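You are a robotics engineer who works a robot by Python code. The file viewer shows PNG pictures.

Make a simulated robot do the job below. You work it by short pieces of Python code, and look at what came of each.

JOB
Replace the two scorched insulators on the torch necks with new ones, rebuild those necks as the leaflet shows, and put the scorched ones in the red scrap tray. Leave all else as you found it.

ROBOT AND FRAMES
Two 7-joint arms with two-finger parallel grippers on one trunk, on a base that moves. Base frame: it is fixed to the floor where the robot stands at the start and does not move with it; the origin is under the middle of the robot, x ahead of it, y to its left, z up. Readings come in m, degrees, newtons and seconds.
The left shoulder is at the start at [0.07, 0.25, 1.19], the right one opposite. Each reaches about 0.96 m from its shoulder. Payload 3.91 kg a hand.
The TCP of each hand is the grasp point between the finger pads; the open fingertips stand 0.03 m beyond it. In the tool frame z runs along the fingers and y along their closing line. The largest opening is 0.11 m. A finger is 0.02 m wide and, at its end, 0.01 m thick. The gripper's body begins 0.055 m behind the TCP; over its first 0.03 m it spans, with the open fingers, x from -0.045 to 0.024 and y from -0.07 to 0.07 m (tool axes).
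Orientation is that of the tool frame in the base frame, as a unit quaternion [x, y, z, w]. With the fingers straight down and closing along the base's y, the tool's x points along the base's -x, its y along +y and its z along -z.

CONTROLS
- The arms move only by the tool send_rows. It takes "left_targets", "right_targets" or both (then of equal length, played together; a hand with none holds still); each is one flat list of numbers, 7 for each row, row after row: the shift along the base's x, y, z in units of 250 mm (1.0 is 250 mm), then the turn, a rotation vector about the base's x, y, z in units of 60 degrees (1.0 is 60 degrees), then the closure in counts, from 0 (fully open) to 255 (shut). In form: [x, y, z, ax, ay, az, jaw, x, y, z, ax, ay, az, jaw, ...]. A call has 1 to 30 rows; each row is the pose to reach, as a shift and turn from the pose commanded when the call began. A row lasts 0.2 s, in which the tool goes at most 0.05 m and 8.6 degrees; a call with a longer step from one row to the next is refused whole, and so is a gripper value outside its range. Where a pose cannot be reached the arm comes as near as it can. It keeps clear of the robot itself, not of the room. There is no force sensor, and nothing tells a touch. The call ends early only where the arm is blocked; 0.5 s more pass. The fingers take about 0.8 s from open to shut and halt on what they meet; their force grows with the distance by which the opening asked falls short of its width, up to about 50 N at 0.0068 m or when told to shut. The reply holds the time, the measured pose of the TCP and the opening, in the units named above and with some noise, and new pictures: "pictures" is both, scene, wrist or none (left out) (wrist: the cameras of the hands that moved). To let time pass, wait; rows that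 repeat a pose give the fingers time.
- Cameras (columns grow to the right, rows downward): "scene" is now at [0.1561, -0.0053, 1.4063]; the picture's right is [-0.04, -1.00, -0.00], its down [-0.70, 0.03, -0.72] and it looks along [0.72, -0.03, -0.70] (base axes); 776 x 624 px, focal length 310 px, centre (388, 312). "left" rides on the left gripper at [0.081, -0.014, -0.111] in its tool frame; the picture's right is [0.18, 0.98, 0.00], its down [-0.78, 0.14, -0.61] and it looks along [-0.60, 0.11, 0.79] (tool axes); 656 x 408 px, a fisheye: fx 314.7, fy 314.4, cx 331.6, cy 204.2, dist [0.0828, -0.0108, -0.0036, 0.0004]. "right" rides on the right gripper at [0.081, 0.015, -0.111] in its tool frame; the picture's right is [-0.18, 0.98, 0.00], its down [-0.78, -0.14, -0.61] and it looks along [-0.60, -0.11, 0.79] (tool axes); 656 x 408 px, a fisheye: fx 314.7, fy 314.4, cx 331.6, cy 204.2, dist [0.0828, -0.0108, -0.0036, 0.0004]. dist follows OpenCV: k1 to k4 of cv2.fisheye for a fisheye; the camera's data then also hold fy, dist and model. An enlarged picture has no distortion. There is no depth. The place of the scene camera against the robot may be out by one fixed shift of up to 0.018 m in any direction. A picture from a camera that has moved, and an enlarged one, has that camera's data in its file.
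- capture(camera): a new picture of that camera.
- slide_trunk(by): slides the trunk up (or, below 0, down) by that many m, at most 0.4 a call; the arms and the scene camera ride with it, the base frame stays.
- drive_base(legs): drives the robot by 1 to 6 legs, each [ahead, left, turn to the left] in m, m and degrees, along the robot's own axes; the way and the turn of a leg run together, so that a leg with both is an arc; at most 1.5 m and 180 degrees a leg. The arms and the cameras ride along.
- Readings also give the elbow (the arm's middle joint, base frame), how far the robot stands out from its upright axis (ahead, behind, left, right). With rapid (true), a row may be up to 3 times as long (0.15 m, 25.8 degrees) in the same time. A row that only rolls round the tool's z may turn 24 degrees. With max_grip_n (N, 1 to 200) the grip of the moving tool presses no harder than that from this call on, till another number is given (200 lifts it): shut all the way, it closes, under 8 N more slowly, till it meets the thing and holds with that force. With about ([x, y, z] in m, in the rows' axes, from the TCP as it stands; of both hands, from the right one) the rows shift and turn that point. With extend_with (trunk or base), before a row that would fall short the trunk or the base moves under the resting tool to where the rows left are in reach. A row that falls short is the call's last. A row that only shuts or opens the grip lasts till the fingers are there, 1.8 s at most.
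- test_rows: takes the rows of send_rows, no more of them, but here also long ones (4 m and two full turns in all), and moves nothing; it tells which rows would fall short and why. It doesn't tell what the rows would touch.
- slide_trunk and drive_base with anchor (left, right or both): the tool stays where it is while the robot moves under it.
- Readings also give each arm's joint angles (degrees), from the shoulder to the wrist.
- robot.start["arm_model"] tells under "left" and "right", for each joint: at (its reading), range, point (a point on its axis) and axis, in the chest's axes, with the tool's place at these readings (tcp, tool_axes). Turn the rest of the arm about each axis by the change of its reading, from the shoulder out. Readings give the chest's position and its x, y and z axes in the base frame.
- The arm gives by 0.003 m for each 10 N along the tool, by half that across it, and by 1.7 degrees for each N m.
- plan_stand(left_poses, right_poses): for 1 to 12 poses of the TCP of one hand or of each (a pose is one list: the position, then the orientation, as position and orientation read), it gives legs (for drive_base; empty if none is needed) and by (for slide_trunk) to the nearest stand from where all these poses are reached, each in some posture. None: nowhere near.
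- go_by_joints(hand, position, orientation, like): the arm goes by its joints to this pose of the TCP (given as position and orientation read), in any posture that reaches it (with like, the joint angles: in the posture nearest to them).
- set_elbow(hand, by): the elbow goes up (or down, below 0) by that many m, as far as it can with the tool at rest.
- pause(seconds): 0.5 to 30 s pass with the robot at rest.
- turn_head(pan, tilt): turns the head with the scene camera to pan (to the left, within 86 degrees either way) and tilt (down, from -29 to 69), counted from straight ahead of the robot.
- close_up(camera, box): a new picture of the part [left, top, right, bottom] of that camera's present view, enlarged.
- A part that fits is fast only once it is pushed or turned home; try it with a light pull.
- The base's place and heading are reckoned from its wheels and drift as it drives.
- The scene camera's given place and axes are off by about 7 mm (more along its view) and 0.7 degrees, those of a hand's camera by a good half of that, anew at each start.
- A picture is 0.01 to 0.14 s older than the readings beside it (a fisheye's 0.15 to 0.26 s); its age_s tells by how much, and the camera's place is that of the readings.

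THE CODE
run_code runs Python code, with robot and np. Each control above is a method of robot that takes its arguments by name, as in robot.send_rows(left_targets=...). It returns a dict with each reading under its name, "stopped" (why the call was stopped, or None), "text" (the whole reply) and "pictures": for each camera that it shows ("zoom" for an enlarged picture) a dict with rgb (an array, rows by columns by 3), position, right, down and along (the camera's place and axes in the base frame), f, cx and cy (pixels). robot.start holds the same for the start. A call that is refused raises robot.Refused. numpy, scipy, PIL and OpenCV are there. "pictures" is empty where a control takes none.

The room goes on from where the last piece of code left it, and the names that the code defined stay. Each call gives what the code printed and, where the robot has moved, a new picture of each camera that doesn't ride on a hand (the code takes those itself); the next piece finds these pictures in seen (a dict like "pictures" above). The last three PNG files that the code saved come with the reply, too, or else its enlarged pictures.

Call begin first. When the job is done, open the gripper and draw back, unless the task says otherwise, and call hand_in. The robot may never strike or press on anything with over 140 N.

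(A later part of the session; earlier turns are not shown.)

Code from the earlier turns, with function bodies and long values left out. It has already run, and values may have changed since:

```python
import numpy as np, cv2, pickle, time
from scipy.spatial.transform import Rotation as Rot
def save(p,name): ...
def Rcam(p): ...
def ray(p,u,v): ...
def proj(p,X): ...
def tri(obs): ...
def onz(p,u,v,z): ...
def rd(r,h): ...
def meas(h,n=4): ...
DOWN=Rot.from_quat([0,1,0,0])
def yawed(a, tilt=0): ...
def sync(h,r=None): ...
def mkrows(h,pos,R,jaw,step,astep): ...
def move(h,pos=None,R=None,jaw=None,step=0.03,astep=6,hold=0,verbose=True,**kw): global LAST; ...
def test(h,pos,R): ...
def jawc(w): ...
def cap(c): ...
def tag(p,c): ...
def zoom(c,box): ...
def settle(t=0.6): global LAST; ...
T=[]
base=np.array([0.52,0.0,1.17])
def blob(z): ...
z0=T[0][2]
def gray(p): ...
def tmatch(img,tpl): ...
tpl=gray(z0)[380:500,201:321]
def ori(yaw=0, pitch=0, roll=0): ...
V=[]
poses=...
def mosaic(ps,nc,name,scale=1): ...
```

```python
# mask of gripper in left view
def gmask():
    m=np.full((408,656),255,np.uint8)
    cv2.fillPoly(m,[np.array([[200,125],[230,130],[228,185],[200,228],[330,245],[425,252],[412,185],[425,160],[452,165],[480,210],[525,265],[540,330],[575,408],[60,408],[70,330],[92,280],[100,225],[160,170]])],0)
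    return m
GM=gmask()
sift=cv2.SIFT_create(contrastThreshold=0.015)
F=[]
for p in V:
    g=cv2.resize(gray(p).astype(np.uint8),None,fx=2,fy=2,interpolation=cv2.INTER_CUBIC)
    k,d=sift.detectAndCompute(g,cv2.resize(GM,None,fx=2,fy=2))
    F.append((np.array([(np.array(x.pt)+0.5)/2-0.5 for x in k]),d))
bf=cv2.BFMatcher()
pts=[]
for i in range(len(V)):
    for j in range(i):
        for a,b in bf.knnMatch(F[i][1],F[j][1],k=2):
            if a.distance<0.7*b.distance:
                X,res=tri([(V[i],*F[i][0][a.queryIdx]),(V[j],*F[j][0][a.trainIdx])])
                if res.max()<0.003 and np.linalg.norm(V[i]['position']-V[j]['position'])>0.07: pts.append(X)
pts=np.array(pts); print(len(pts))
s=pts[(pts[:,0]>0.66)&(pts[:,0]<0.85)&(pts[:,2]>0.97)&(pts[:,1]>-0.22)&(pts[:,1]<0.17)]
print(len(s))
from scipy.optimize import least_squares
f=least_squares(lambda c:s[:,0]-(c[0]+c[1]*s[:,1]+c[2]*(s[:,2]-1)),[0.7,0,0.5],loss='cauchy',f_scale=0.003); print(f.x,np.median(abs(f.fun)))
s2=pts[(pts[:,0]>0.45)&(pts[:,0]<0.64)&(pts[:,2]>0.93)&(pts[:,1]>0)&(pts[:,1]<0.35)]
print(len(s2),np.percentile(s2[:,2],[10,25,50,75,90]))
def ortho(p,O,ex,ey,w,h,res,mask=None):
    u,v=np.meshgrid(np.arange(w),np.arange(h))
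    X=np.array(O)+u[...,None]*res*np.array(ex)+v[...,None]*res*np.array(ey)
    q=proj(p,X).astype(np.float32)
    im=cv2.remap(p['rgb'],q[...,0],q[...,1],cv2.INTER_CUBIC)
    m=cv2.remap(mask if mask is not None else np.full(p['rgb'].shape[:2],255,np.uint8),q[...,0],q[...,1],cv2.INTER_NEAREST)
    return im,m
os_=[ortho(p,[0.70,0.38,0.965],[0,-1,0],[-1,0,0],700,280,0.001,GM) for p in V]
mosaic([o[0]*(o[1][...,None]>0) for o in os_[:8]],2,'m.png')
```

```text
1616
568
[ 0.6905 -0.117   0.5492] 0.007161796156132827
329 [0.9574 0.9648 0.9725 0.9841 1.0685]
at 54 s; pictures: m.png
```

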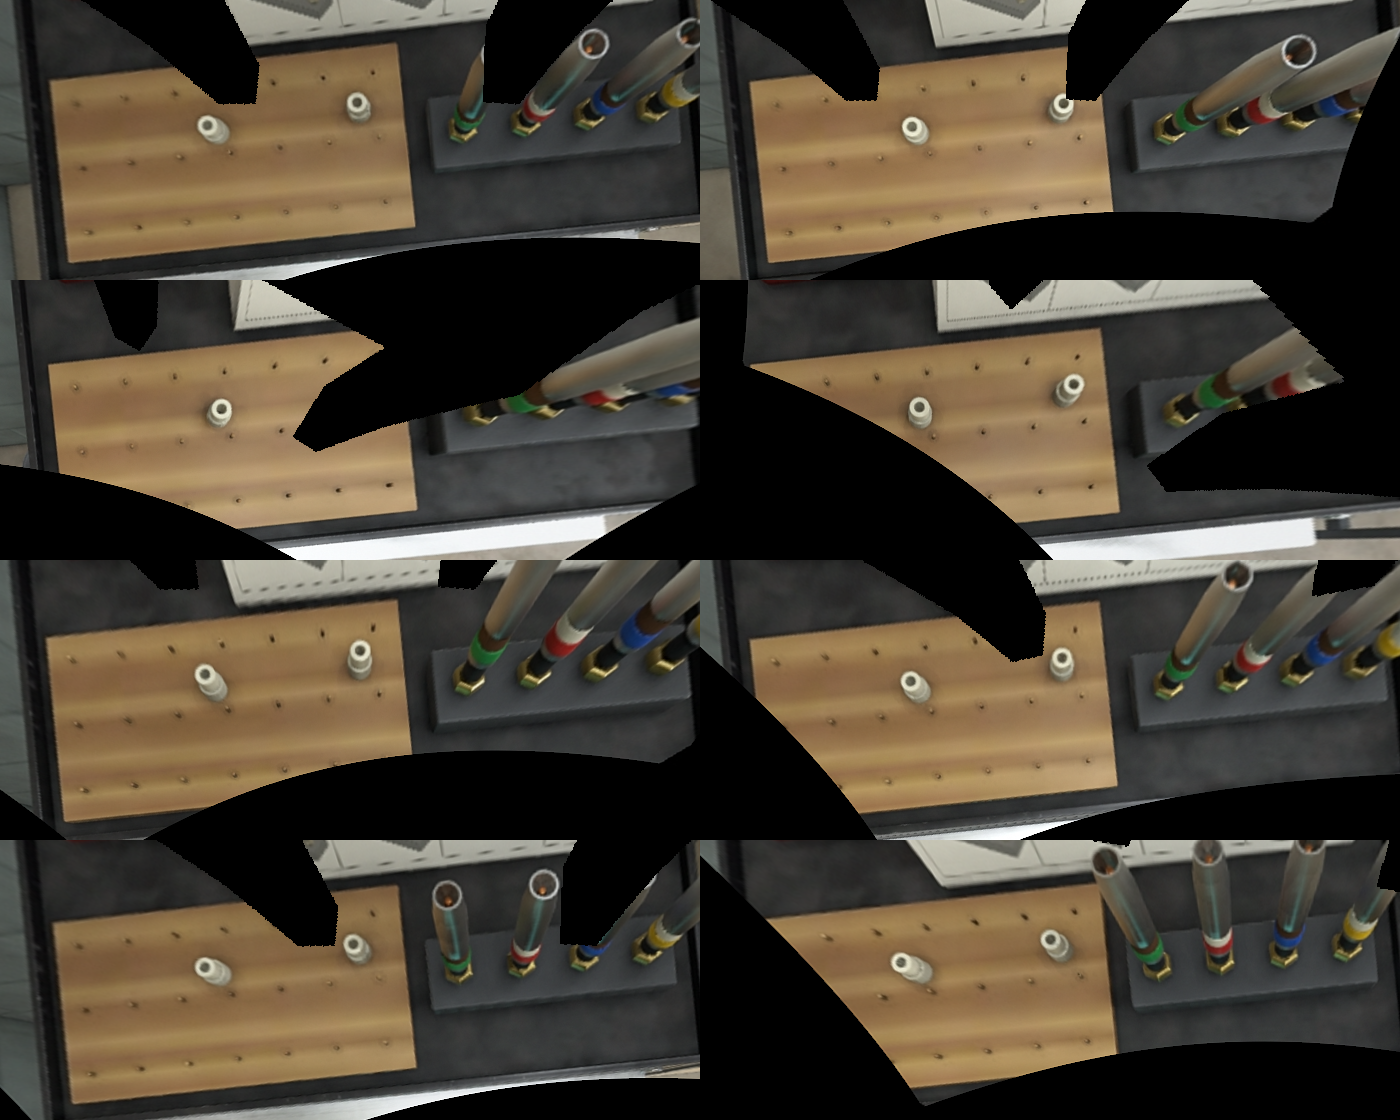

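```python
from scipy.sparse import lil_matrix
def tcp_of(p,h=None):
    h=h or p['cam']; return rd(p['rd'],h)
def nominal_mount(ps):
    ts=[];rs=[]
    for p in ps:
        t,R=tcp_of(p); ts.append(R.inv().apply(p['position']-t)); rs.append((R.inv()*Rot.from_matrix(Rcam(p))).as_quat())
    return np.mean(ts,0),Rot.from_quat(rs).mean(),np.std(ts,0)
NM={'left':nominal_mount(V+[t[1] for t in T])}; print(NM['left'][0],NM['left'][1].as_matrix().T,NM['left'][2])
def toolpose(p):
    # average of TCP reading and the pose implied by camera data
    t,R=tcp_of(p); mt,mR,_=NM[p['cam']]
    R2=Rot.from_matrix(Rcam(p))*mR.inv(); Rm=Rot.concatenate([R,R2]).mean()
    return (t+p['position']-Rm.apply(mt))/2,Rm
def withpose(p,pos,R):
    q=dict(p); M=R.as_matrix(); q['position']=np.array(pos); q['right'],q['down'],q['along']=M.T; return q
def tracks(V,F,thr=0.004):
    par={}
    def find(a):
        while par.setdefault(a,a)!=a: a=par[a]
        return a
    for i in range(len(V)):
        for j in range(i):
            for a,b in bf.knnMatch(F[i][1],F[j][1],k=2):
                if a.distance<0.72*b.distance:
                    X,res=tri([(V[i],*F[i][0][a.queryIdx]),(V[j],*F[j][0][a.trainIdx])])
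                    if res.max()<thr and 0.4<X[0]<0.9 and 0.9<X[2]<1.25: par[find((i,tuple(F[i][0][a.queryIdx])))]=find((j,tuple(F[j][0][a.trainIdx])))
    g={}
    for a in list(par): g.setdefault(find(a),[]).append(a)
    out=[]
    for t in g.values():
        if len(t)>=3 and len({a[0] for a in t})==len(t):
            X,res=tri([(V[i],*uv) for i,uv in t])
            if res.max()<0.005: out.append((X,t))
    return out
TR=tracks(V,F); print(len(TR),sum(len(t[1]) for t in TR))
def BA(V,TR,h):
    n=len(V); tp=[toolpose(p) for p in V]; mt,mR,_=NM[h]
    oi=np.array([i for X,t in TR for i,uv in t]); oj=np.array([j for j,(X,t) in enumerate(TR) for _ in t]); uv=np.array([uv for X,t in TR for i,uv in t])
    def cams(x):
        t=mt+x[:3]*1e-3; R=mR*Rot.from_rotvec(x[3:6],degrees=True); out=[]
        for i in range(n):
            d=x[6+6*i:12+6*i]; Rt=Rot.from_rotvec(d[3:],degrees=True)*tp[i][1]
            out.append(withpose(V[i],tp[i][0]+d[:3]*1e-3+Rt.apply(t),Rt*R))
        return out
    def fun(x):
        C=cams(x); X=x[6+6*n:].reshape(-1,3)*1e-3; r=np.zeros((len(oi),2))
        for i in range(n):
            m=oi==i; r[m]=proj(C[i],X[oj[m]])-uv[m]
        r/=0.4; e=np.linalg.norm(r,axis=1,keepdims=True)+1e-9; r=r/e*np.sqrt(np.log1p(e**2))
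        return np.r_[r.ravel(),x[:3]/4,x[3:6]/0.5,(x[6:6+6*n].reshape(-1,6)/[.6,.6,.6,.1,.1,.1]).ravel()]
    x0=np.r_[np.zeros(6+6*n),np.array([X for X,t in TR]).ravel()*1e3]
    S=lil_matrix((2*len(oi)+6+6*n,len(x0)),dtype=int)
    for k in range(len(oi)):
        S[2*k:2*k+2,:6]=1; S[2*k:2*k+2,6+6*oi[k]:12+6*oi[k]]=1; S[2*k:2*k+2,6+6*n+3*oj[k]:9+6*n+3*oj[k]]=1
    for k in range(6+6*n): S[2*len(oi)+k,k]=1
    f=least_squares(fun,x0,jac_sparsity=S,x_scale='jac',max_nfev=150,tr_options=dict(atol=1e-10,btol=1e-10))
    print('cost',f.cost,f.nfev,'median res',np.median(abs(f.fun[:2*len(oi)]))*0.4)
    return f,cams(f.x)
t0=time.time(); fB,VC=BA(V,TR,'left'); print(time.time()-t0)
print(fB.x[:6]); print(fB.x[6:6+6*len(V)].reshape(-1,6))
J=fB.jac.toarray(); print('sd',np.sqrt(np.diag(np.linalg.inv(J.T@J+1e-9*np.eye(J.shape[1])))[:6]))
```

```text
[ 0.0808 -0.0148 -0.1104] [[ 0.1789  0.9839  0.0002]
 [-0.7754  0.1411 -0.6155]
 [-0.6056  0.11    0.7881]] [0.0008 0.001  0.0008]
224 839
cost 302.9782309957694 85 median res 0.0925984511089007
16.24212336540222
[ 3.6486  1.7543 -4.5062  0.1623  0.5574  0.2185]
[[ 0.0133 -0.1469 -0.0298 -0.0223  0.0176  0.0234]
 [-0.098  -0.3402  0.0047  0.0019  0.0507  0.0327]
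 [ 0.1216 -0.1669  0.4221 -0.0057 -0.0244  0.0086]
 [-0.0593  0.5788 -0.6177  0.0137  0.0637  0.0836]
 [ 0.2034  0.1062 -0.5294  0.0298 -0.0077  0.0591]
 [-0.2449 -0.1255 -0.1383 -0.0339  0.0026  0.0076]
 [ 0.1742 -0.5286 -0.0112 -0.0192 -0.0514 -0.0491]
 [ 0.0774  0.3559  0.1952  0.0518 -0.0482  0.0424]
 [-0.0729  0.0131  0.3656 -0.0401 -0.022  -0.0474]
 [-0.2139  0.6362  0.7326  0.0283 -0.0742 -0.0205]
 [-0.0884 -0.1893 -0.6854  0.0486  0.0935 -0.0999]
 [ 0.188  -0.1927  0.2924 -0.029   0.0093 -0.033 ]]
sd [0.7127 0.6736 0.8766 0.0998 0.0981 0.1014]
at 54 s; pictures: none, as the robot has not moved
```

```python
MD={'left':fB.x[:6].copy()}
def mount(h):
    mt,mR,_=NM[h]; d=MD[h]; return mt+d[:3]*1e-3,mR*Rot.from_rotvec(d[3:],degrees=True)
def fix(p):
    t,R=toolpose(p); mt,mR=mount(p['cam']); return withpose(p,t+R.apply(mt),R*mR)
def intool(p):
    mt,mR=mount(p['cam']); return withpose(p,mt,mR)
def zoom_at(c,X,half=52,tool=False):
    p=cap(c)
    q=p if c=='scene' or c not in MD else (intool(p) if tool else fix(p))
    u,v=proj(q,X); H,W=p['rgb'].shape[:2]
    hv=half if c!='scene' else half*624/776
    u=np.clip(u,half,W-half); v=np.clip(v,hv,H-hv)
    return zoom(c,[u-half,v-hv,u+half,v+hv])
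def draw(p,pts=[],lines=[],col=(255,0,0),im=None):
    im=p['rgb'].copy() if im is None else im
    for X in pts:
        u,v=proj(p,X); cv2.drawMarker(im,(int(round(u)),int(round(v))),col,cv2.MARKER_CROSS,9,1)
    for L in lines:
        q=proj(p,np.array(L)); cv2.polylines(im,[np.round(q*16).astype(np.int32)],False,col,1,cv2.LINE_AA,4)
    return im
def circ(c,r,n=48):
    a=np.linspace(0,2*np.pi,n); return np.array(c)+r*np.c_[np.cos(a),np.sin(a),0*a]
move('left',[0.53,0.12,1.12],DOWN)
ims=[];FZ=[]
for w in (0.03,0.0):
    move('left',jaw=jawc(w),hold=3,max_grip_n=15); settle()
    o=LAST['left_opening']
    z=zoom_at('left',[0,0,0.012],half=70,tool=True); FZ.append(z)
    q=intool(z)
    L=[[[-.01,s*o/2,0],[-.01,s*o/2,.03],[.01,s*o/2,.03],[.01,s*o/2,0]] for s in(1,-1)]
    ims.append(draw(q,[[0,0,0],[0,0,.03]],L))
mosaic(ims,2,'m.png')
```

```text
left at [0.5292 0.1216 1.1236] err mm [-0.8  1.6  3.6] rot err [-0.34 -0.11  0.11] open 0.1099
left at [0.529  0.1218 1.1232] err mm [-1.   1.8  3.2] rot err [ 0.   -0.    0.11] open 0.0319
left at [0.5287 0.122  1.1234] err mm [-1.3  2.   3.4] rot err [ 0.   -0.11  0.11] open 0.0
at 65 s; pictures: scene, m.png
```

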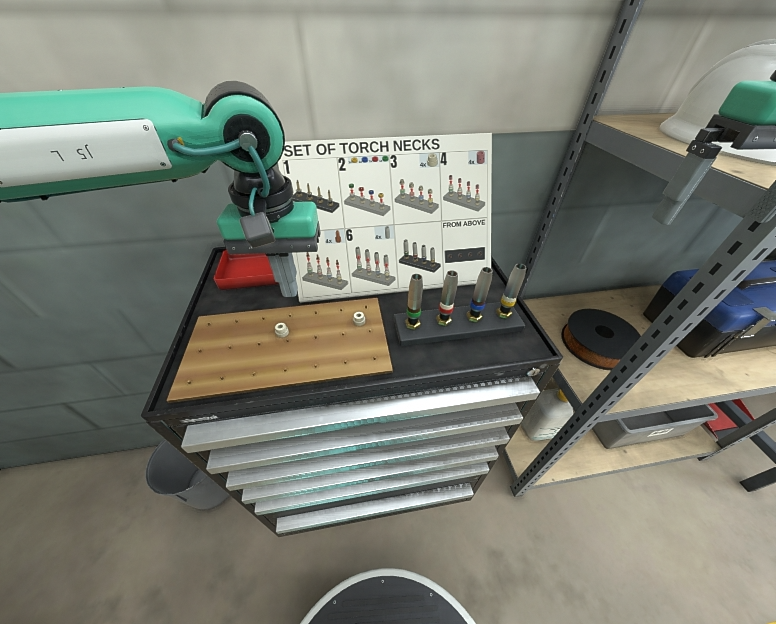

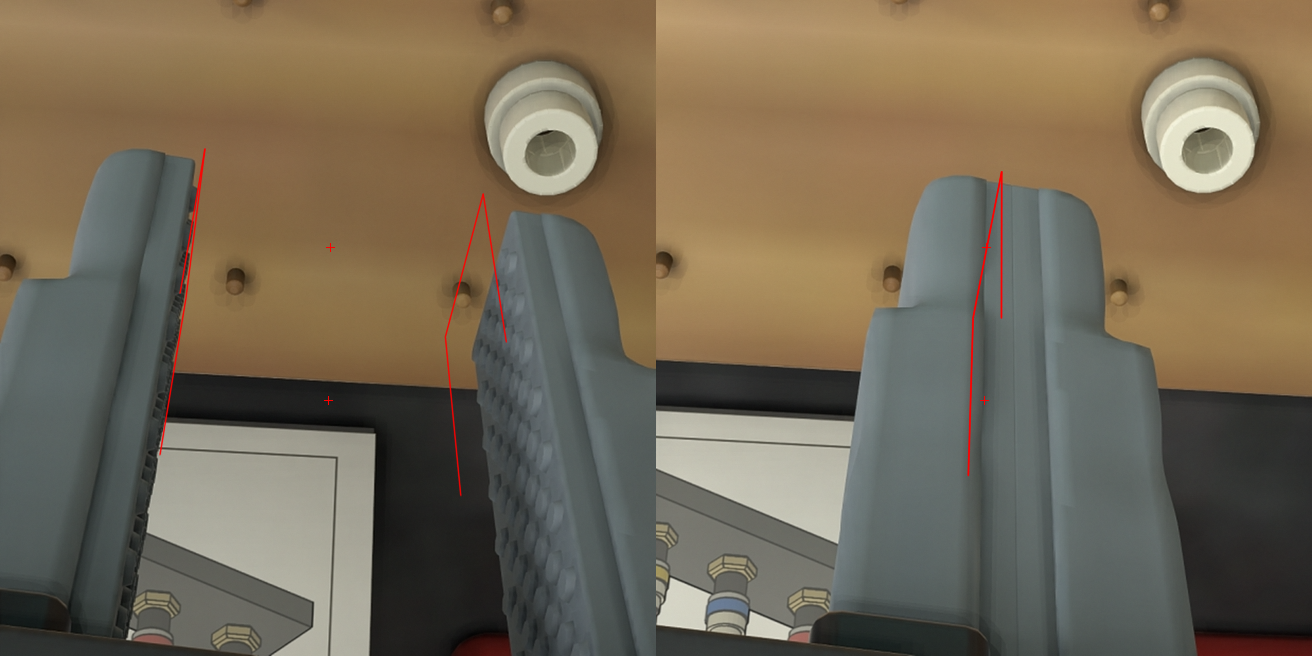

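```python
ims=[];FZ=[]
for w in (0.008,0.016,0.024,0.04,0.05,0.024):
    move('left',jaw=jawc(w),hold=3); settle()
    o=LAST['left_opening']
    z=zoom_at('left',[0,0,0.012],half=70,tool=True); FZ.append(z)
    q=intool(z)
    L=[[[-.01,s*o/2,0],[-.01,s*o/2,.03],[.01,s*o/2,.03],[.01,s*o/2,0]] for s in(1,-1)]
    ims.append(draw(q,[[0,0,0],[0,0,.03]],L)[50:450])
mosaic(ims,2,'m.png')
```

```text
left at [0.5289 0.1221 1.1236] err mm [-1.1  2.1  3.6] rot err [ 0.   -0.11  0.11] open 0.0078
left at [0.5286 0.1216 1.1232] err mm [-1.4  1.6  3.2] rot err [ 0.11 -0.    0.11] open 0.0159
left at [0.5289 0.1217 1.1234] err mm [-1.1  1.7  3.4] rot err [ 0.11 -0.    0.11] open 0.0239
left at [0.5288 0.1219 1.1237] err mm [-1.2  1.9  3.7] rot err [ 0.11 -0.34  0.  ] open 0.0403
left at [0.5294 0.1203 1.1234] err mm [-0.6  0.3  3.4] rot err [ 0.23 -0.23  0.  ] open 0.0501
left at [0.5295 0.1208 1.1228] err mm [-0.5  0.8  2.8] rot err [0.11 0.23 0.  ] open 0.0249
at 78 s; pictures: scene, m.png
```

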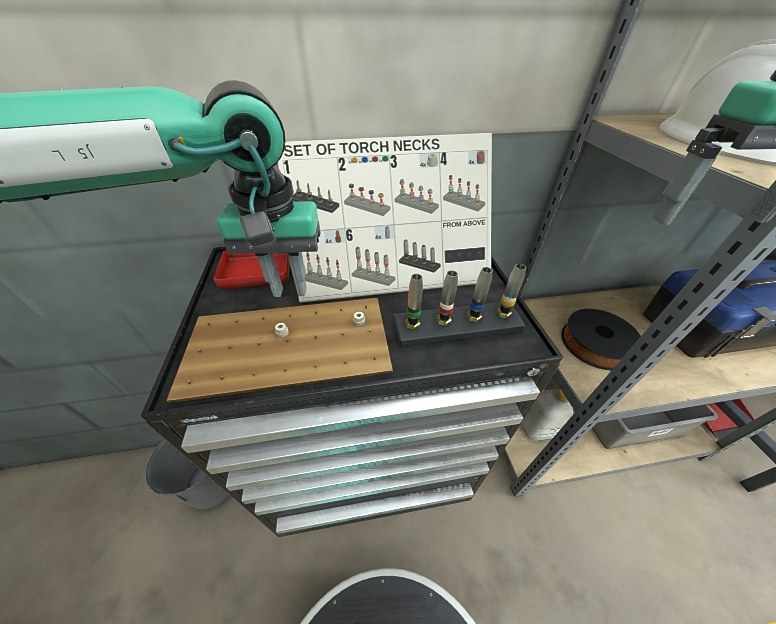

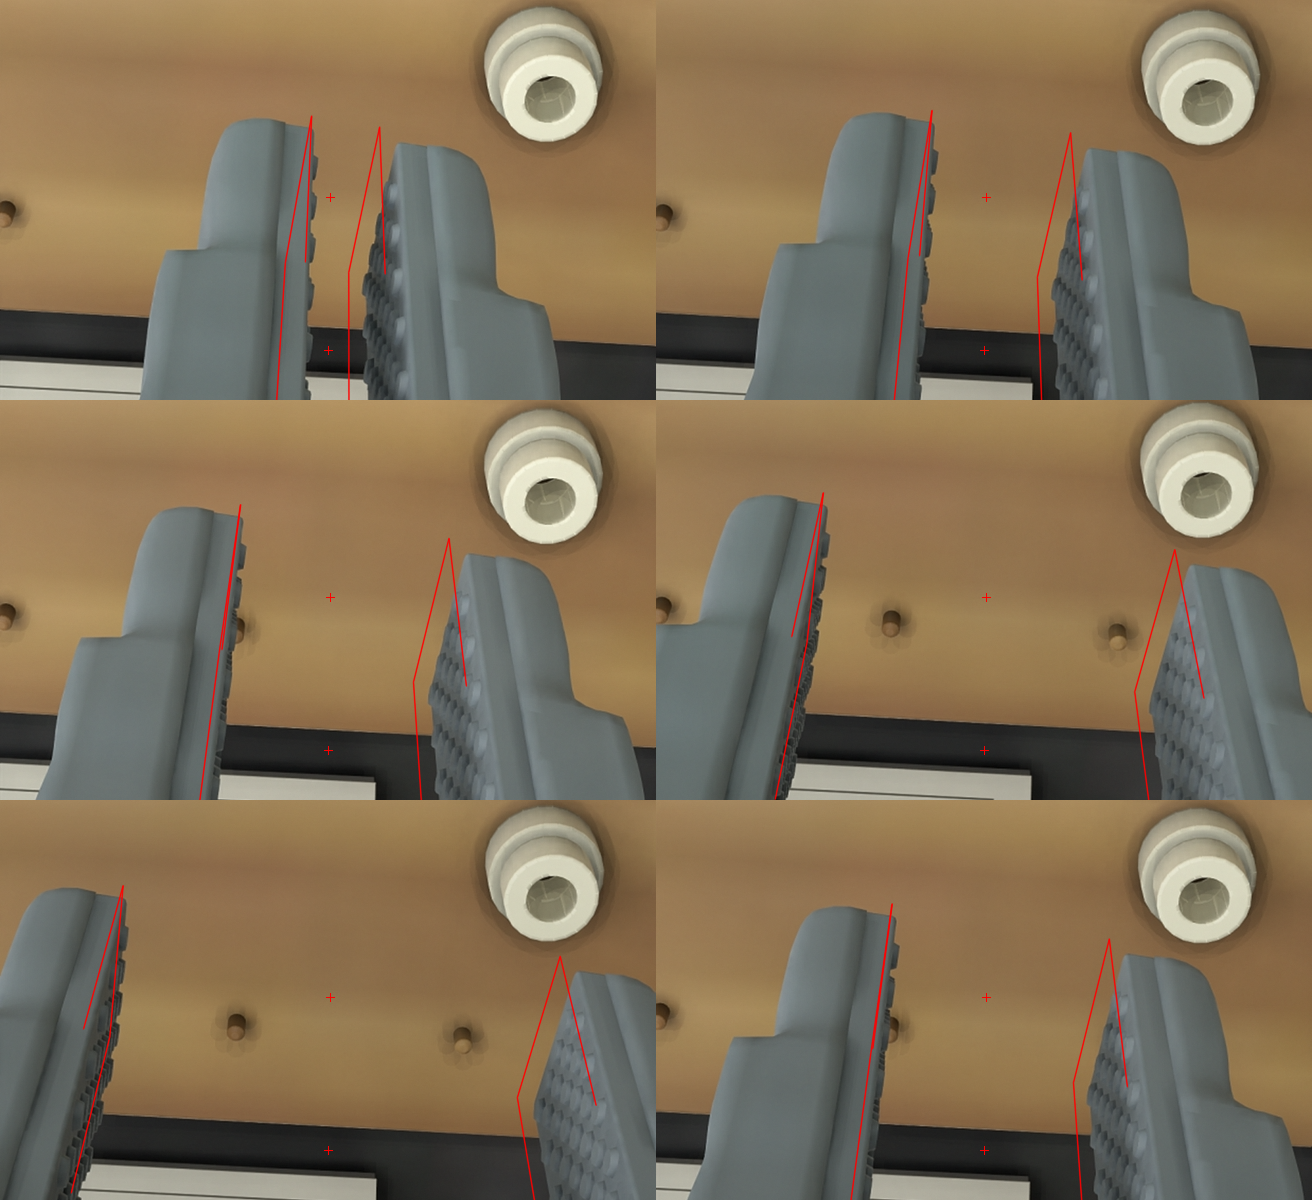

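```python
# finger-centre constraint: pad corners in the 8 mm and 50 mm pictures
def tooly(z,u,v,zz=0.03): return onz(intool(z),u,v,zz)
for z,a,b in [(FZ[0],(312,178),(397,193)),(FZ[4],(124,147),(578,221)),(FZ[2],(241,166),(467,204))]:
    A=tooly(z,*a);B=tooly(z,*b); print(A*1000,B*1000,(A+B)*500,z['rd']['left_opening'])
MD['left'][1]-=0.95
NM['right']=(np.array([0.0808,0.0148,-0.1104]),Rot.from_matrix(np.array([[-0.1789,0.9839,0.0],[-0.7754,-0.1411,-0.6155],[-0.6056,-0.11,0.7881]]).T),None)
Ro=ori(95,53); camp=np.array([0.43,-0.40,1.09]); Po=camp-Ro.apply(NM['right'][0]); print(Po,Ro.as_quat())
sync('right')
print(test('right',[0.40,-0.33,1.25],DOWN))
print(test('right',Po+[0,0,0.1],Ro))
print(robot.plan_stand(right_poses=[list(Po)+list(Ro.as_quat())]))
```

```text
[ 8.4885 -3.5535 30.    ] [ 8.32    6.3003 30.    ] [ 8.4042  1.3734 30.    ] 0.0078
[  8.5856 -24.7868  30.    ] [ 8.4553 27.6693 30.    ] [ 8.5205  1.4412 30.    ] 0.0501
[  8.5617 -11.6581  30.    ] [ 8.3502 14.4934 30.    ] [ 8.456   1.4177 30.    ] 0.0239
[ 0.4328 -0.2624  1.0881] [-0.6598  0.6046  0.329   0.3014]
every row is in reach
right hand would fall short: row 7, 8, 9, 10, 11, 12, 13, 14 (row 7: joint 1, 7 at its end (1 is at the shoulder); short by 0.012 m and 8.0 degrees; another posture of the arm reaches the last pose; with extend_with the robot looks for a place from which the rows are in reach)
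{'stopped': None, 'text': 'legs: []\nby: 0.0', 'legs': [], 'by': 0.0, 'pictures': {}}
at 78 s; pictures: scene
```

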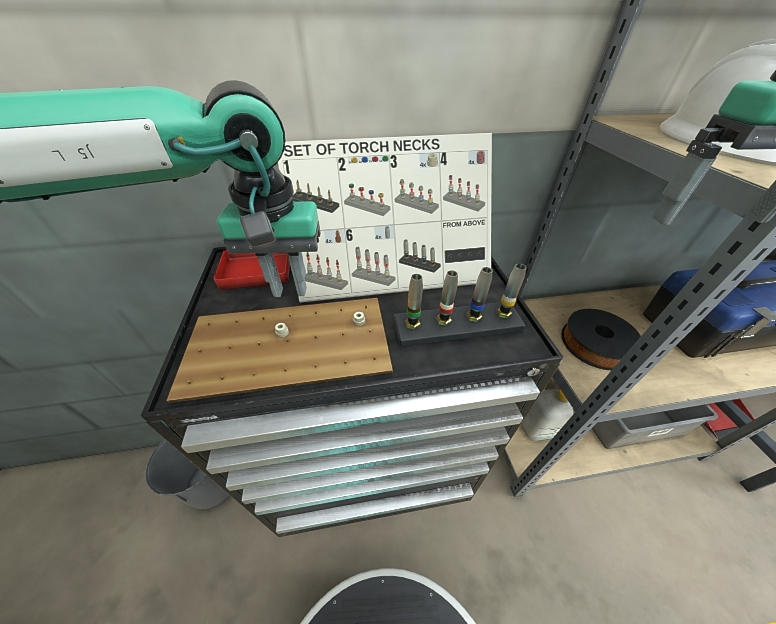

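```python
MD['left'][1]-=0.45
move('right',[0.40,-0.31,1.26],DOWN,jaw=250)
for y in (-90,-180,-265):
    t=test('right',[0.40,-0.31,1.26],ori(y)); print(t)
    if 'every row' not in t: break
    move('right',R=ori(y),astep=8); print(LAST['right_joint angles'],LAST['right_elbow'])
print(test('right',Po+[-0.02,0,0.10],Ro))
```

```text
right at [ 0.3989 -0.3076  1.2624] err mm [-1.1  2.4  2.4] rot err [-0.11  0.   -0.11] open 0.0017
every row is in reach
right at [ 0.3957 -0.3095  1.2622] err mm [-4.3  0.5  2.2] rot err [-0.32 -0.   -0.16] open 0.0017
[-2.3, 133.8, 27.2, 120.0, -41.9, 84.9, -50.3] [0.0991, -0.5307, 1.4729]
every row is in reach
right at [ 0.3971 -0.3092  1.2605] err mm [-2.9  0.8  0.5] rot err [ 0.11  0.34 -0.23] open 0.0017
[-2.2, 134.1, 26.6, 119.9, -41.3, 84.6, 39.3] [0.1005, -0.533, 1.4742]
every row is in reach
right at [ 0.3993 -0.309   1.2618] err mm [-0.7  1.   1.8] rot err [ 0.32  0.01 -0.22] open 0.0017
[-2.3, 133.6, 27.0, 119.9, -41.7, 84.5, 124.8] [0.0983, -0.5335, 1.4715]
every row is in reach
at 89 s; pictures: scene
```

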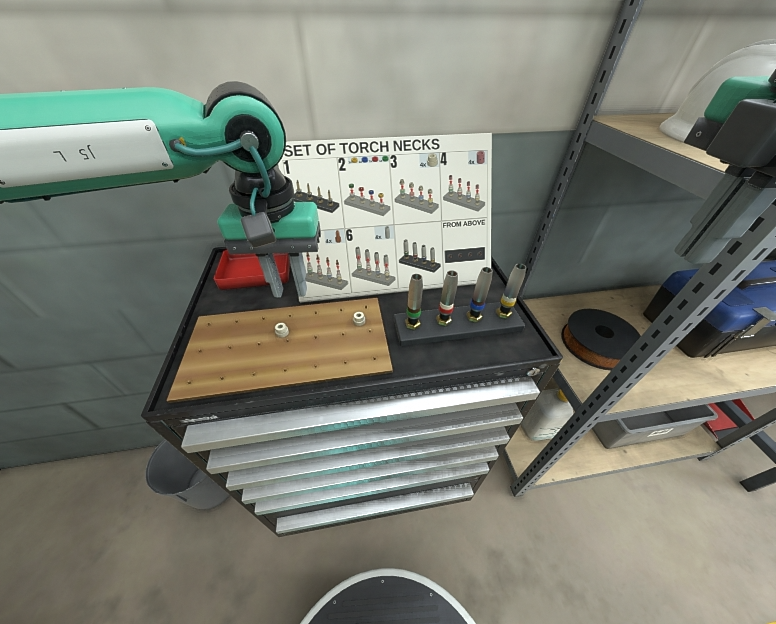

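```python
move('right',Po+[-0.015,0,0.10],Ro); print(LAST['right_joint angles'],LAST['right_elbow'])
settle(); W1=cap('right'); save(W1,'r1.png')
```

```text
right at [ 0.4163 -0.2595  1.1901] err mm [-1.5  2.9  2. ] rot err [ 0.17 -0.1  -0.07] open 0.0017
[-16.8, 107.7, 27.0, 122.5, -22.4, 62.5, 110.6] [0.1242, -0.6296, 1.3098]
at 91 s; pictures: scene, r1.png
```

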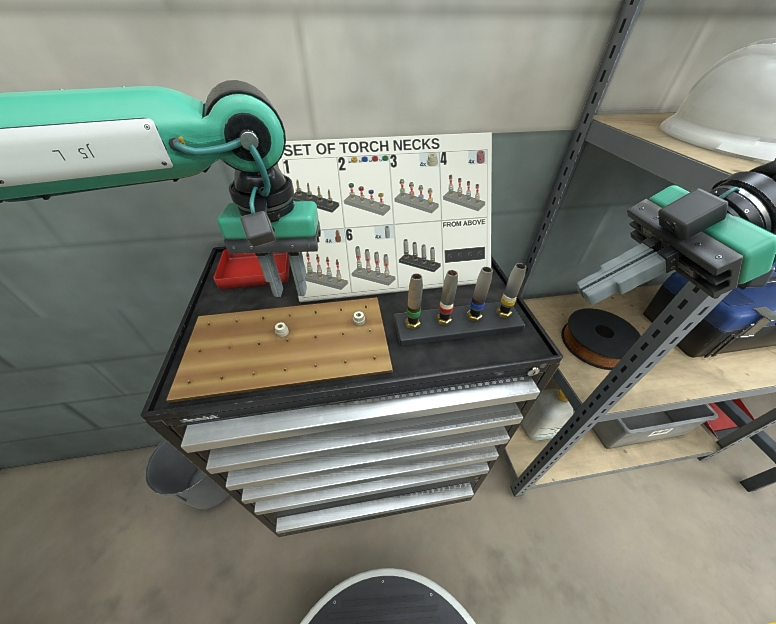

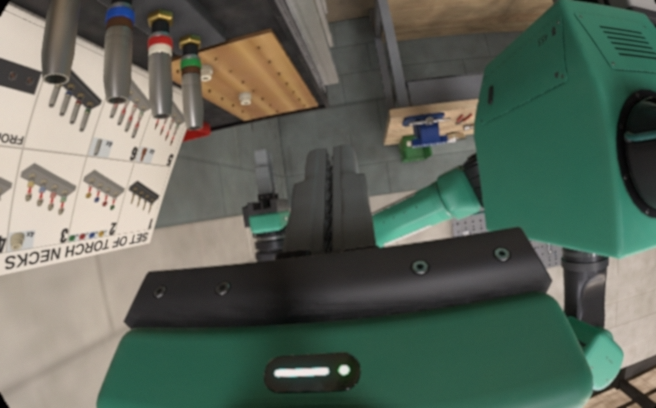

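```python
Ro=ori(93,62); camp=np.array([0.425,-0.385,1.085]); Po=camp-Ro.apply(NM['right'][0]); print(Po)
print(test('right',Po,Ro))
move('right',Po,Ro); print(LAST['right_joint angles'],LAST['right_elbow'])
settle(1.0); W1=cap('right'); save(W1,'r1.png')
MD['right']=np.zeros(6)
zg=zoom_at('right',[0.567,-0.07,1.045],half=52); zb=zoom_at('right',[0.577,-0.19,1.045],half=70)
mosaic([zg['rgb'][::-1,::-1],zb['rgb'][::-1,::-1]],2,'m.png')
```

```text
[ 0.4327 -0.249   1.1045]
every row is in reach
right at [ 0.4281 -0.2489  1.1061] err mm [-4.6  0.1  1.6] rot err [ 0.21 -0.14 -0.25] open 0.0017
[-32.6, 104.8, 26.6, 124.0, -19.2, 50.7, 96.1] [0.1449, -0.6344, 1.2751]
at 93 s; pictures: scene, r1.png, m.png
```

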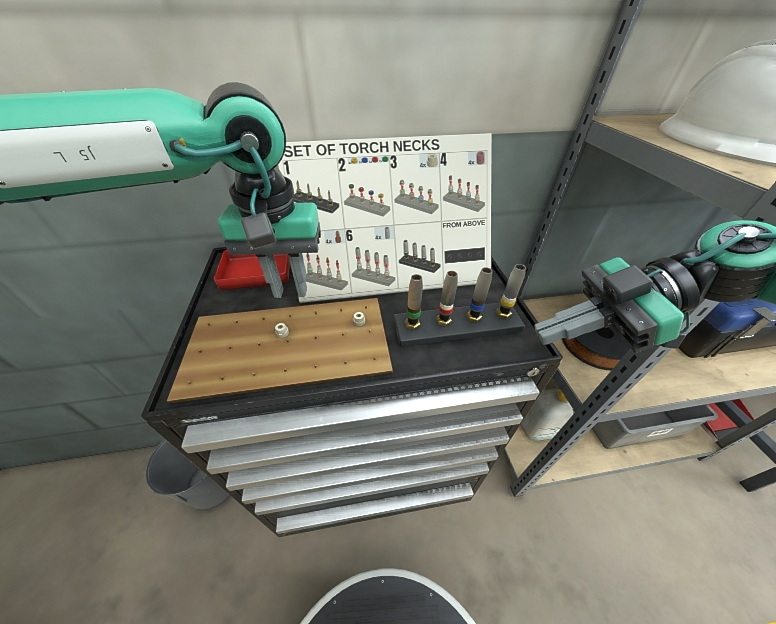

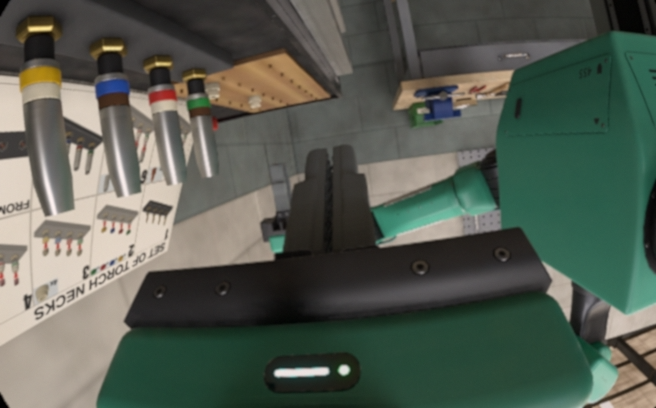

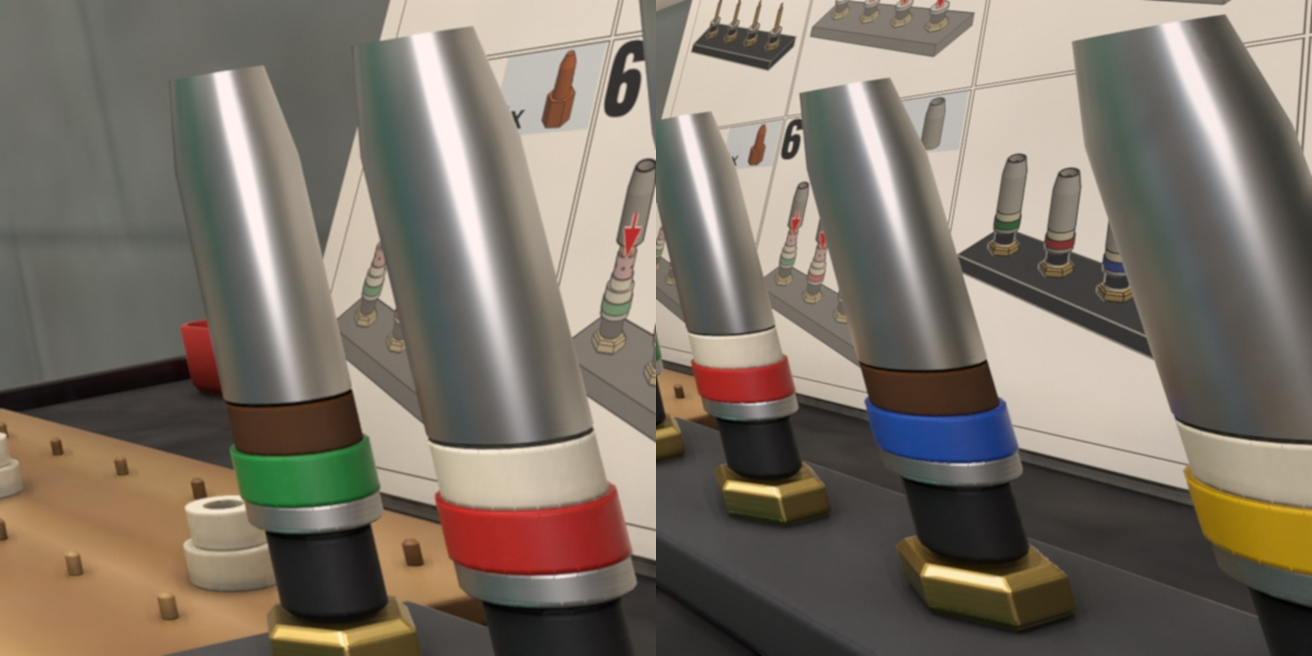

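```python
import inspect
def BA2(V,TR,h,x0):
    n=len(V); tp=[toolpose(p) for p in V]; mt,mR,_=NM[h]
    oi=np.array([i for X,t in TR for i,uv in t]); oj=np.array([j for j,(X,t) in enumerate(TR) for _ in t]); uv=np.array([uv for X,t in TR for i,uv in t])
    def cams(x):
        t=mt+x[:3]*1e-3; R=mR*Rot.from_rotvec(x[3:6],degrees=True); out=[]
        for i in range(n):
            d=x[6+6*i:12+6*i]; Rt=Rot.from_rotvec(d[3:],degrees=True)*tp[i][1]
            out.append(withpose(V[i],tp[i][0]+d[:3]*1e-3+Rt.apply(t),Rt*R))
        return out
    def fun(x):
        C=cams(x); X=x[6+6*n:].reshape(-1,3)*1e-3; r=np.zeros((len(oi),2))
        for i in range(n):
            m=oi==i; r[m]=proj(C[i],X[oj[m]])-uv[m]
        r/=0.3; e=np.linalg.norm(r,axis=1,keepdims=True)+1e-9; r=r/e*np.sqrt(np.log1p(e**2))
        q=withpose(FZ[0],mt+x[:3]*1e-3,mR*Rot.from_rotvec(x[3:6],degrees=True))
        c=(onz(q,312,178,.03)+onz(q,397,193,.03))[1]*500/0.1
        return np.r_[r.ravel(),x[:3]/4,x[3:6]/0.5,(x[6:6+6*n].reshape(-1,6)/[.5,.5,.5,.06,.06,.06]).ravel(),c]
    S=lil_matrix((2*len(oi)+7+6*n,len(x0)),dtype=int)
    for k in range(len(oi)):
        S[2*k:2*k+2,:6]=1; S[2*k:2*k+2,6+6*oi[k]:12+6*oi[k]]=1; S[2*k:2*k+2,6+6*n+3*oj[k]:9+6*n+3*oj[k]]=1
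    for k in range(6+6*n): S[2*len(oi)+k,k]=1
    S[-1,:6]=1
    f=least_squares(fun,x0,jac_sparsity=S,x_scale='jac',max_nfev=120,tr_options=dict(atol=1e-10,btol=1e-10))
    print('cost',f.cost,f.nfev)
    return f,cams(f.x)
fB2,VC=BA2(V,TR,'left',fB.x); print(fB2.x[:6]); MD['left']=fB2.x[:6].copy()
from scipy.ndimage import map_coordinates, gaussian_filter
def samp(img,q): return map_coordinates(img,[q[...,1],q[...,0]],order=1,mode='nearest')
def ringscore(ps,c,r,w,masks=None):
    s=0
    for p,g in ps:
        s+=np.mean(samp(g,proj(p,circ(c,r)))-0.5*samp(g,proj(p,circ(c,r+w)))-0.5*samp(g,proj(p,circ(c,r-w))))
    return s/len(ps)
from scipy.optimize import minimize
def visible(p,c):
    q=proj(p,circ(c,0.012)); 
    return (q[:,0].min()>2 and q[:,0].max()<653 and q[:,1].min()>2 and q[:,1].max()<405) and samp(GM.astype(float),q).min()>200
NK={}
for nm,c0 in dict(green=[0.566,-0.0695,1.086],red=[0.572,-0.131,1.088],blue=[0.576,-0.192,1.089],yellow=[0.5815,-0.251,1.09]).items():
    ps=[(p,gaussian_filter(gray(p),0.7)) for p in VC if visible(p,c0)]
    best=max(((ringscore(ps,np.array(c0)+np.array([dx,dy,dz])*1e-3,0.008,0.002),dx,dy,dz) for dx in range(-6,7,2) for dy in range(-6,7,2) for dz in range(-10,7,2)))
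    f=minimize(lambda x:-ringscore(ps,x[:3]*1e-3,x[3]*1e-3,0.0015),np.r_[np.array(c0)*1e3+best[1:],8],method='Nelder-Mead',options=dict(initial_simplex=np.r_[np.array(c0)*1e3+best[1:],8]+np.vstack([np.zeros(4),np.eye(4)])))
    print(nm,len(ps),f.x,f.fun); NK[nm]=f.x[:3]*1e-3
INS={}
for nm,c0 in dict(a=[0.591,0.022,0.98],b=[0.567,0.165,0.98]).items():
    ps=[(p,gaussian_filter(p['rgb'][...,2].astype(np.float32),0.7)) for p in VC if visible(p,c0)]
    best=max(((ringscore(ps,np.array(c0)+np.array([dx,dy,dz])*1e-3,0.007,0.0035),dx,dy,dz) for dx in range(-10,7,2) for dy in range(-6,7,2) for dz in range(-10,11,2)))
    f=minimize(lambda x:-ringscore(ps,x[:3]*1e-3,x[3]*1e-3,0.003),np.r_[np.array(c0)*1e3+best[1:],7],method='Nelder-Mead',options=dict(initial_simplex=np.r_[np.array(c0)*1e3+best[1:],7]+np.vstack([np.zeros(4),np.eye(4)])))
    print(nm,len(ps),f.x,f.fun); INS[nm]=f.x[:3]*1e-3
XB=fB2.x[6+6*len(V):].reshape(-1,3)*1e-3
s=XB[(XB[:,0]>0.66)&(XB[:,0]<0.85)&(XB[:,2]>0.97)&(XB[:,1]>-0.22)&(XB[:,1]<0.17)]
f=least_squares(lambda c:s[:,0]-(c[0]+c[1]*s[:,1]+c[2]*(s[:,2]-1)),[0.7,0,0.5],loss='cauchy',f_scale=0.001); print(f.x,np.median(abs(f.fun))); LP=f.x
s2=XB[(XB[:,0]>0.45)&(XB[:,0]<0.65)&(XB[:,1]>-0.03)&(XB[:,1]<0.34)]; print(np.sort(s2[:,2]))
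mosaic([draw(p,[],[circ(c,0.009) for c in list(NK.values())+list(INS.values())]) for p in [VC[6],VC[8],VC[1],VC[4]]],2,'m.png')
```

```text
cost 392.2854041708842 44
[ 3.867   0.1968 -3.9693  0.1496  0.658   0.2252]
green 8 [ 561.2808  -74.8827 1090.375     8.2374] -50.03837966918945
red 6 [ 567.7461 -134.5691 1090.1884    8.3083] -27.95514488220215
blue 6 [ 574.215  -194.4057 1090.0318    8.2813] -27.454727172851562
yellow 4 [ 580.5128 -253.9728 1089.9886    8.2439] -29.89419174194336
a 9 [583.604   25.1296 985.9129   6.8247] -78.21087646484375
b 11 [561.8185 167.2823 986.3125   6.9147] -76.65251922607422
[ 0.6878 -0.1084  0.5861] 0.0006130726196272862
[0.9571 0.96   0.9643 0.9644 0.9652 0.9654 0.9655 0.9655 0.9669 0.967  0.9673 0.9673 0.9674 0.9675 0.9675 0.9676 0.9679 0.968  0.9681 0.9682 0.9683 0.9684
 0.9684 0.9687 0.9688 0.9689 0.969  0.9692 0.9694 0.9694 0.9695 0.9695 0.97   0.9705 0.9707 0.9708 0.9715 0.9716 0.9717 0.9718 0.9725 0.9726 0.973  0.9736
 0.974  0.9745 0.9756 0.9794 0.9812 0.9823 0.9844 0.9846 0.9852 0.986  0.9862 0.9863 0.9873 0.9905]
at 93 s; pictures: m.png
```

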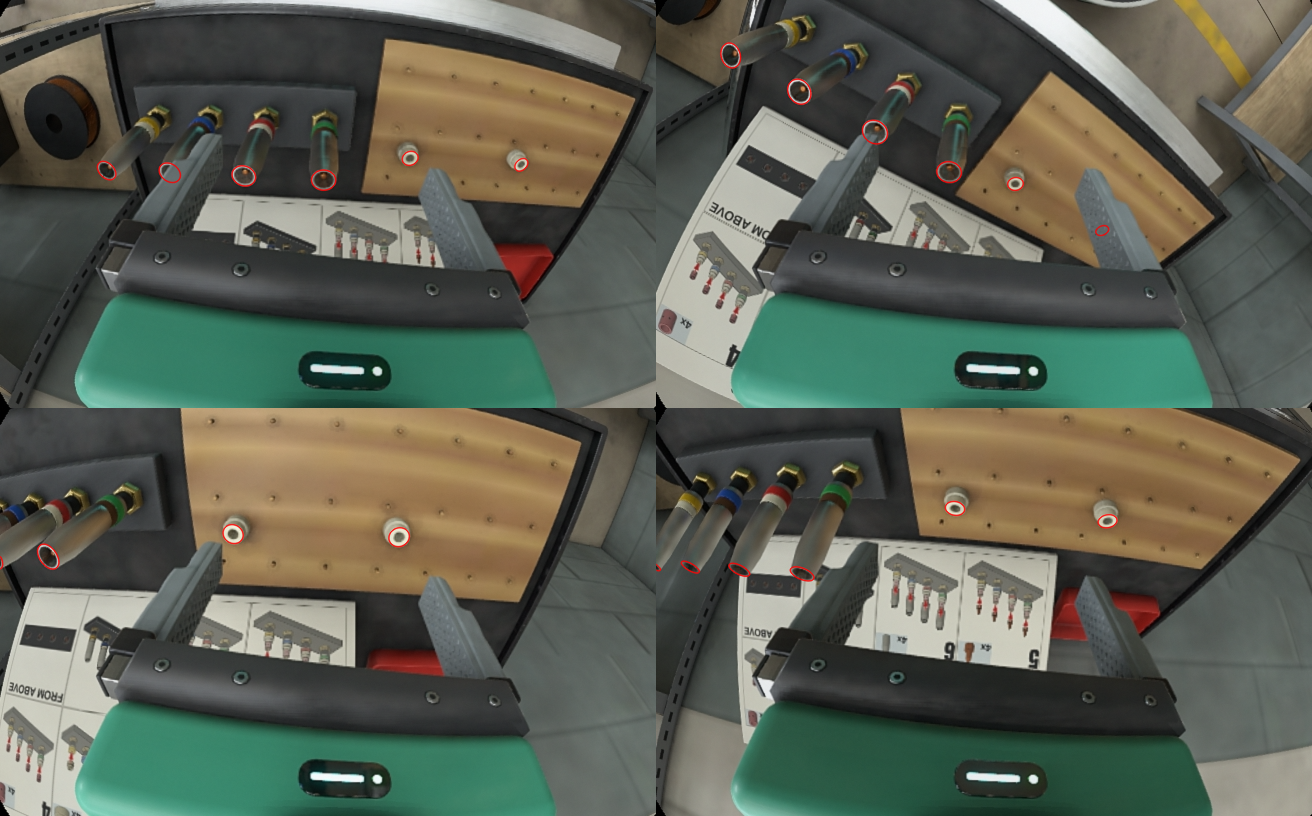

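```python
def sidedir(p,c):
    d=np.array(c[:2])-p['position'][:2]; d/=np.linalg.norm(d); return np.array([d[1],-d[0],0])
def side(p,c,z0,z1,hw=0.025,res=0.0002,grid=True):
    e=sidedir(p,c); w=int(round(2*hw/res))+1; h=int(round((z1-z0)/res))+1
    im,m=ortho(p,np.array([c[0],c[1],z1])-e*hw,e,[0,0,-1],w,h,res)
    if not grid: return im
    im=im.copy()
    for z in np.arange(np.ceil(z0*1000),z1*1000+.01,1):
        v=int(round((z1-z/1000)/res)); L=14 if z%10==0 else 9 if z%5==0 else 4
        cv2.line(im,(0,v),(L,v),(255,255,0),1); cv2.line(im,(w-1-L,v),(w-1,v),(255,255,0),1)
        if z%10==0: cv2.putText(im,str(int(z)),(16,v+4),0,0.38,(0,255,255),1)
    for s in np.arange(-int(hw*1000),int(hw*1000)+1):
        u=int(round((hw+s/1000)/res)); L=14 if s%10==0 else 9 if s%5==0 else 4
        cv2.line(im,(u,h-1-L),(u,h-1),(255,255,0),1)
    u=int(round(hw/res))
    for v in range(0,h,8): im[v:v+2,u]=(255,0,255)
    return im
ZR={}
for nm,half in [('green',56),('red',66),('blue',80),('yellow',100)]:
    ZR[nm]=zoom_at('right',[*NK[nm][:2],1.042],half=half)
ZR['a']=zoom_at('right',INS['a']+[-0.02,0.05,0],half=52)
RC=fix(W1)
def rfix(p): return withpose(p,RC['position'],Rot.from_matrix(Rcam(RC)))
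mosaic([side(rfix(ZR[n]),NK[n],0.975,1.10) for n in NK]+[side(rfix(ZR['a']),INS['b'],0.95,1.0)],5,'m.png')
```

```text
at 93 s; pictures: m.png
```

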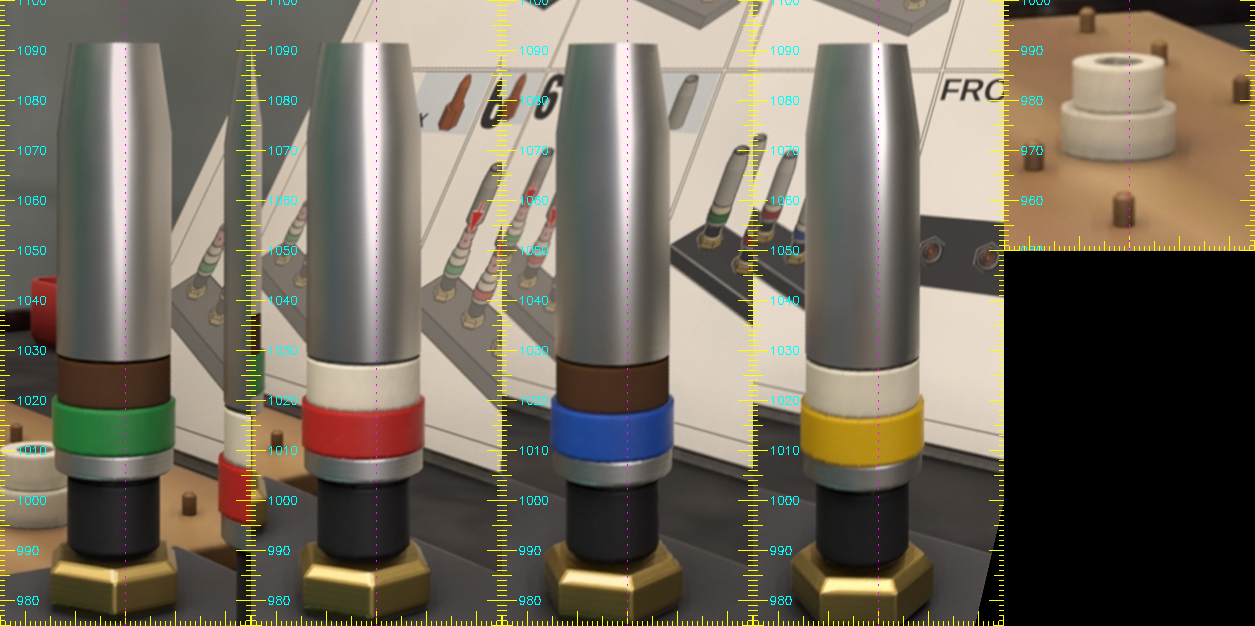

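```python
def prof(p,c,z0,z1,hw=0.02,res=0.00005):
    e=sidedir(p,c); s=np.arange(-hw,hw,res); zs=np.linspace(z0,z1,12)
    X=np.array([c[0],c[1],0])+s[None,:,None]*e+zs[:,None,None]*np.array([0,0,1.])
    q=proj(p,X); return s,np.stack([samp(p['rgb'][...,k].astype(np.float32),q) for k in range(3)],-1)
def edges(p,c,z0,z1,r,off=0,tol=0.0012):
    s,I=prof(p,c,z0,z1,hw=r+abs(off)+tol+0.002)
    G=np.linalg.norm(gaussian_filter(I,[0,2,0],order=[0,1,0]),axis=2); g=np.median(G,0)
    out=[]
    for sg in(-1,1):
        m=abs(s-off-sg*r)<tol; out.append(s[m][g[m].argmax()])
    return np.array(out)
def vedge(p,c,z,s0=-0.003,s1=0.003,tol=0.002):
    e=sidedir(p,c); zs=np.arange(z-tol-0.001,z+tol+0.001,0.00005); s=np.linspace(s0,s1,12)
    X=np.array([c[0],c[1],0])+s[:,None,None]*e+zs[None,:,None]*np.array([0,0,1.])
    q=proj(p,X); I=np.stack([samp(p['rgb'][...,k].astype(np.float32),q) for k in range(3)],-1)
    g=np.median(np.linalg.norm(gaussian_filter(I,[0,2,0],order=[0,1,0]),axis=2),0); m=abs(zs-z)<tol
    return zs[m][g[m].argmax()]
OB=[]
for n in NK:
    p=rfix(ZR[n]); c=NK[n]; e=sidedir(p,c)
    for (z0,z1,r,k) in [(1.060,1.070,0.0115,'n'),(1.012,1.018,0.0121,'r'),(0.994,1.001,0.0091,'k')]:
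        ed=edges(p,c,z0,z1,r,-0.0026); print(n,k,ed*1000,ed.mean()*1000,np.diff(ed)*1000)
        for sg,x in zip((-1,1),ed): OB.append((n,k,sg,proj(p,np.array([c[0],c[1],(z0+z1)/2])+e*x)))
    zt=vedge(p,c,1.0915,-0.008,0.002); print('top',zt); OB.append((n,'t',0,proj(p,np.array([c[0],c[1],zt])-e*0.0026)))
R_=Rot.from_matrix(Rcam(RC)); P_=RC['position'].copy()
def fun(x):
    res=[]
    for n,k,sg,uv in OB:
        p=withpose(ZR[n],P_+x[:3]*1e-3,Rot.from_rotvec(x[3:6],degrees=True)*R_); o,d=ray(p,*uv); c=NK[n]
        dh=d[:2]/np.linalg.norm(d[:2]); v=c[:2]-o[:2]
        if k=='t':
            t=(np.linalg.norm(v)-0.009)/np.linalg.norm(d[:2]); res.append((o[2]+t*d[2]-1.0902)*1e3/0.15)
        else:
            s=-(v@np.array([dh[1],-dh[0]])); res.append((s*1e3-sg*x[6+'nrk'.index(k)])/0.15)
    return np.r_[res,x[:3]/4,x[3:6]/0.5]
f=least_squares(fun,np.r_[np.zeros(6),11.5,12,9],loss='soft_l1'); print(f.x, np.round(f.fun*0.15,2))
RC=withpose(RC,P_+f.x[:3]*1e-3,Rot.from_rotvec(f.x[3:6],degrees=True)*R_)
mosaic([side(rfix(ZR[n]),NK[n],0.975,1.10) for n in NK]+[side(rfix(ZR['a']),INS['b'],0.95,1.0)],5,'m.png')
```

```text
green n [-13.7    9.25] -2.2249999999995675 [22.95]
green r [-14.5    9.95] -2.274999999999552 [24.45]
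green k [-11.6    6.85] -2.375000000000077 [18.45]
top 1.0915500000000065
red n [-13.95   8.95] -2.4999999999995755 [22.9]
red r [-14.9   9.6] -2.6499999999995625 [24.5]
red k [-11.8   6.4] -2.700000000000074 [18.2]
top 1.0914500000000062
blue n [-14.3   8.5] -2.899999999999587 [22.8]
blue r [-15.5    9.25] -3.124999999999576 [24.75]
blue k [-12.15   6.05] -3.0500000000000727 [18.2]
top 1.0914500000000062
yellow n [-14.55   8.25] -3.149999999999594 [22.8]
yellow r [-15.6   9.1] -3.2499999999995794 [24.7]
yellow k [-12.5   6. ] -3.2500000000000706 [18.5]
top 1.0914500000000062
[ 2.248  -3.0722 -1.2338 -0.053  -0.1252  0.1964 11.4617 12.322   9.1945] [-0.1   0.04  0.08  0.   -0.1   0.06  0.02  0.01  0.08  0.03 -0.01  0.06 -0.05 -0.03  0.02 -0.04 -0.2  -0.04  0.06 -0.08 -0.    0.07 -0.07 -0.    0.02 -0.01
  0.09  0.01  0.08 -0.12 -0.05 -0.02 -0.04  0.06]
at 93 s; pictures: m.png
```

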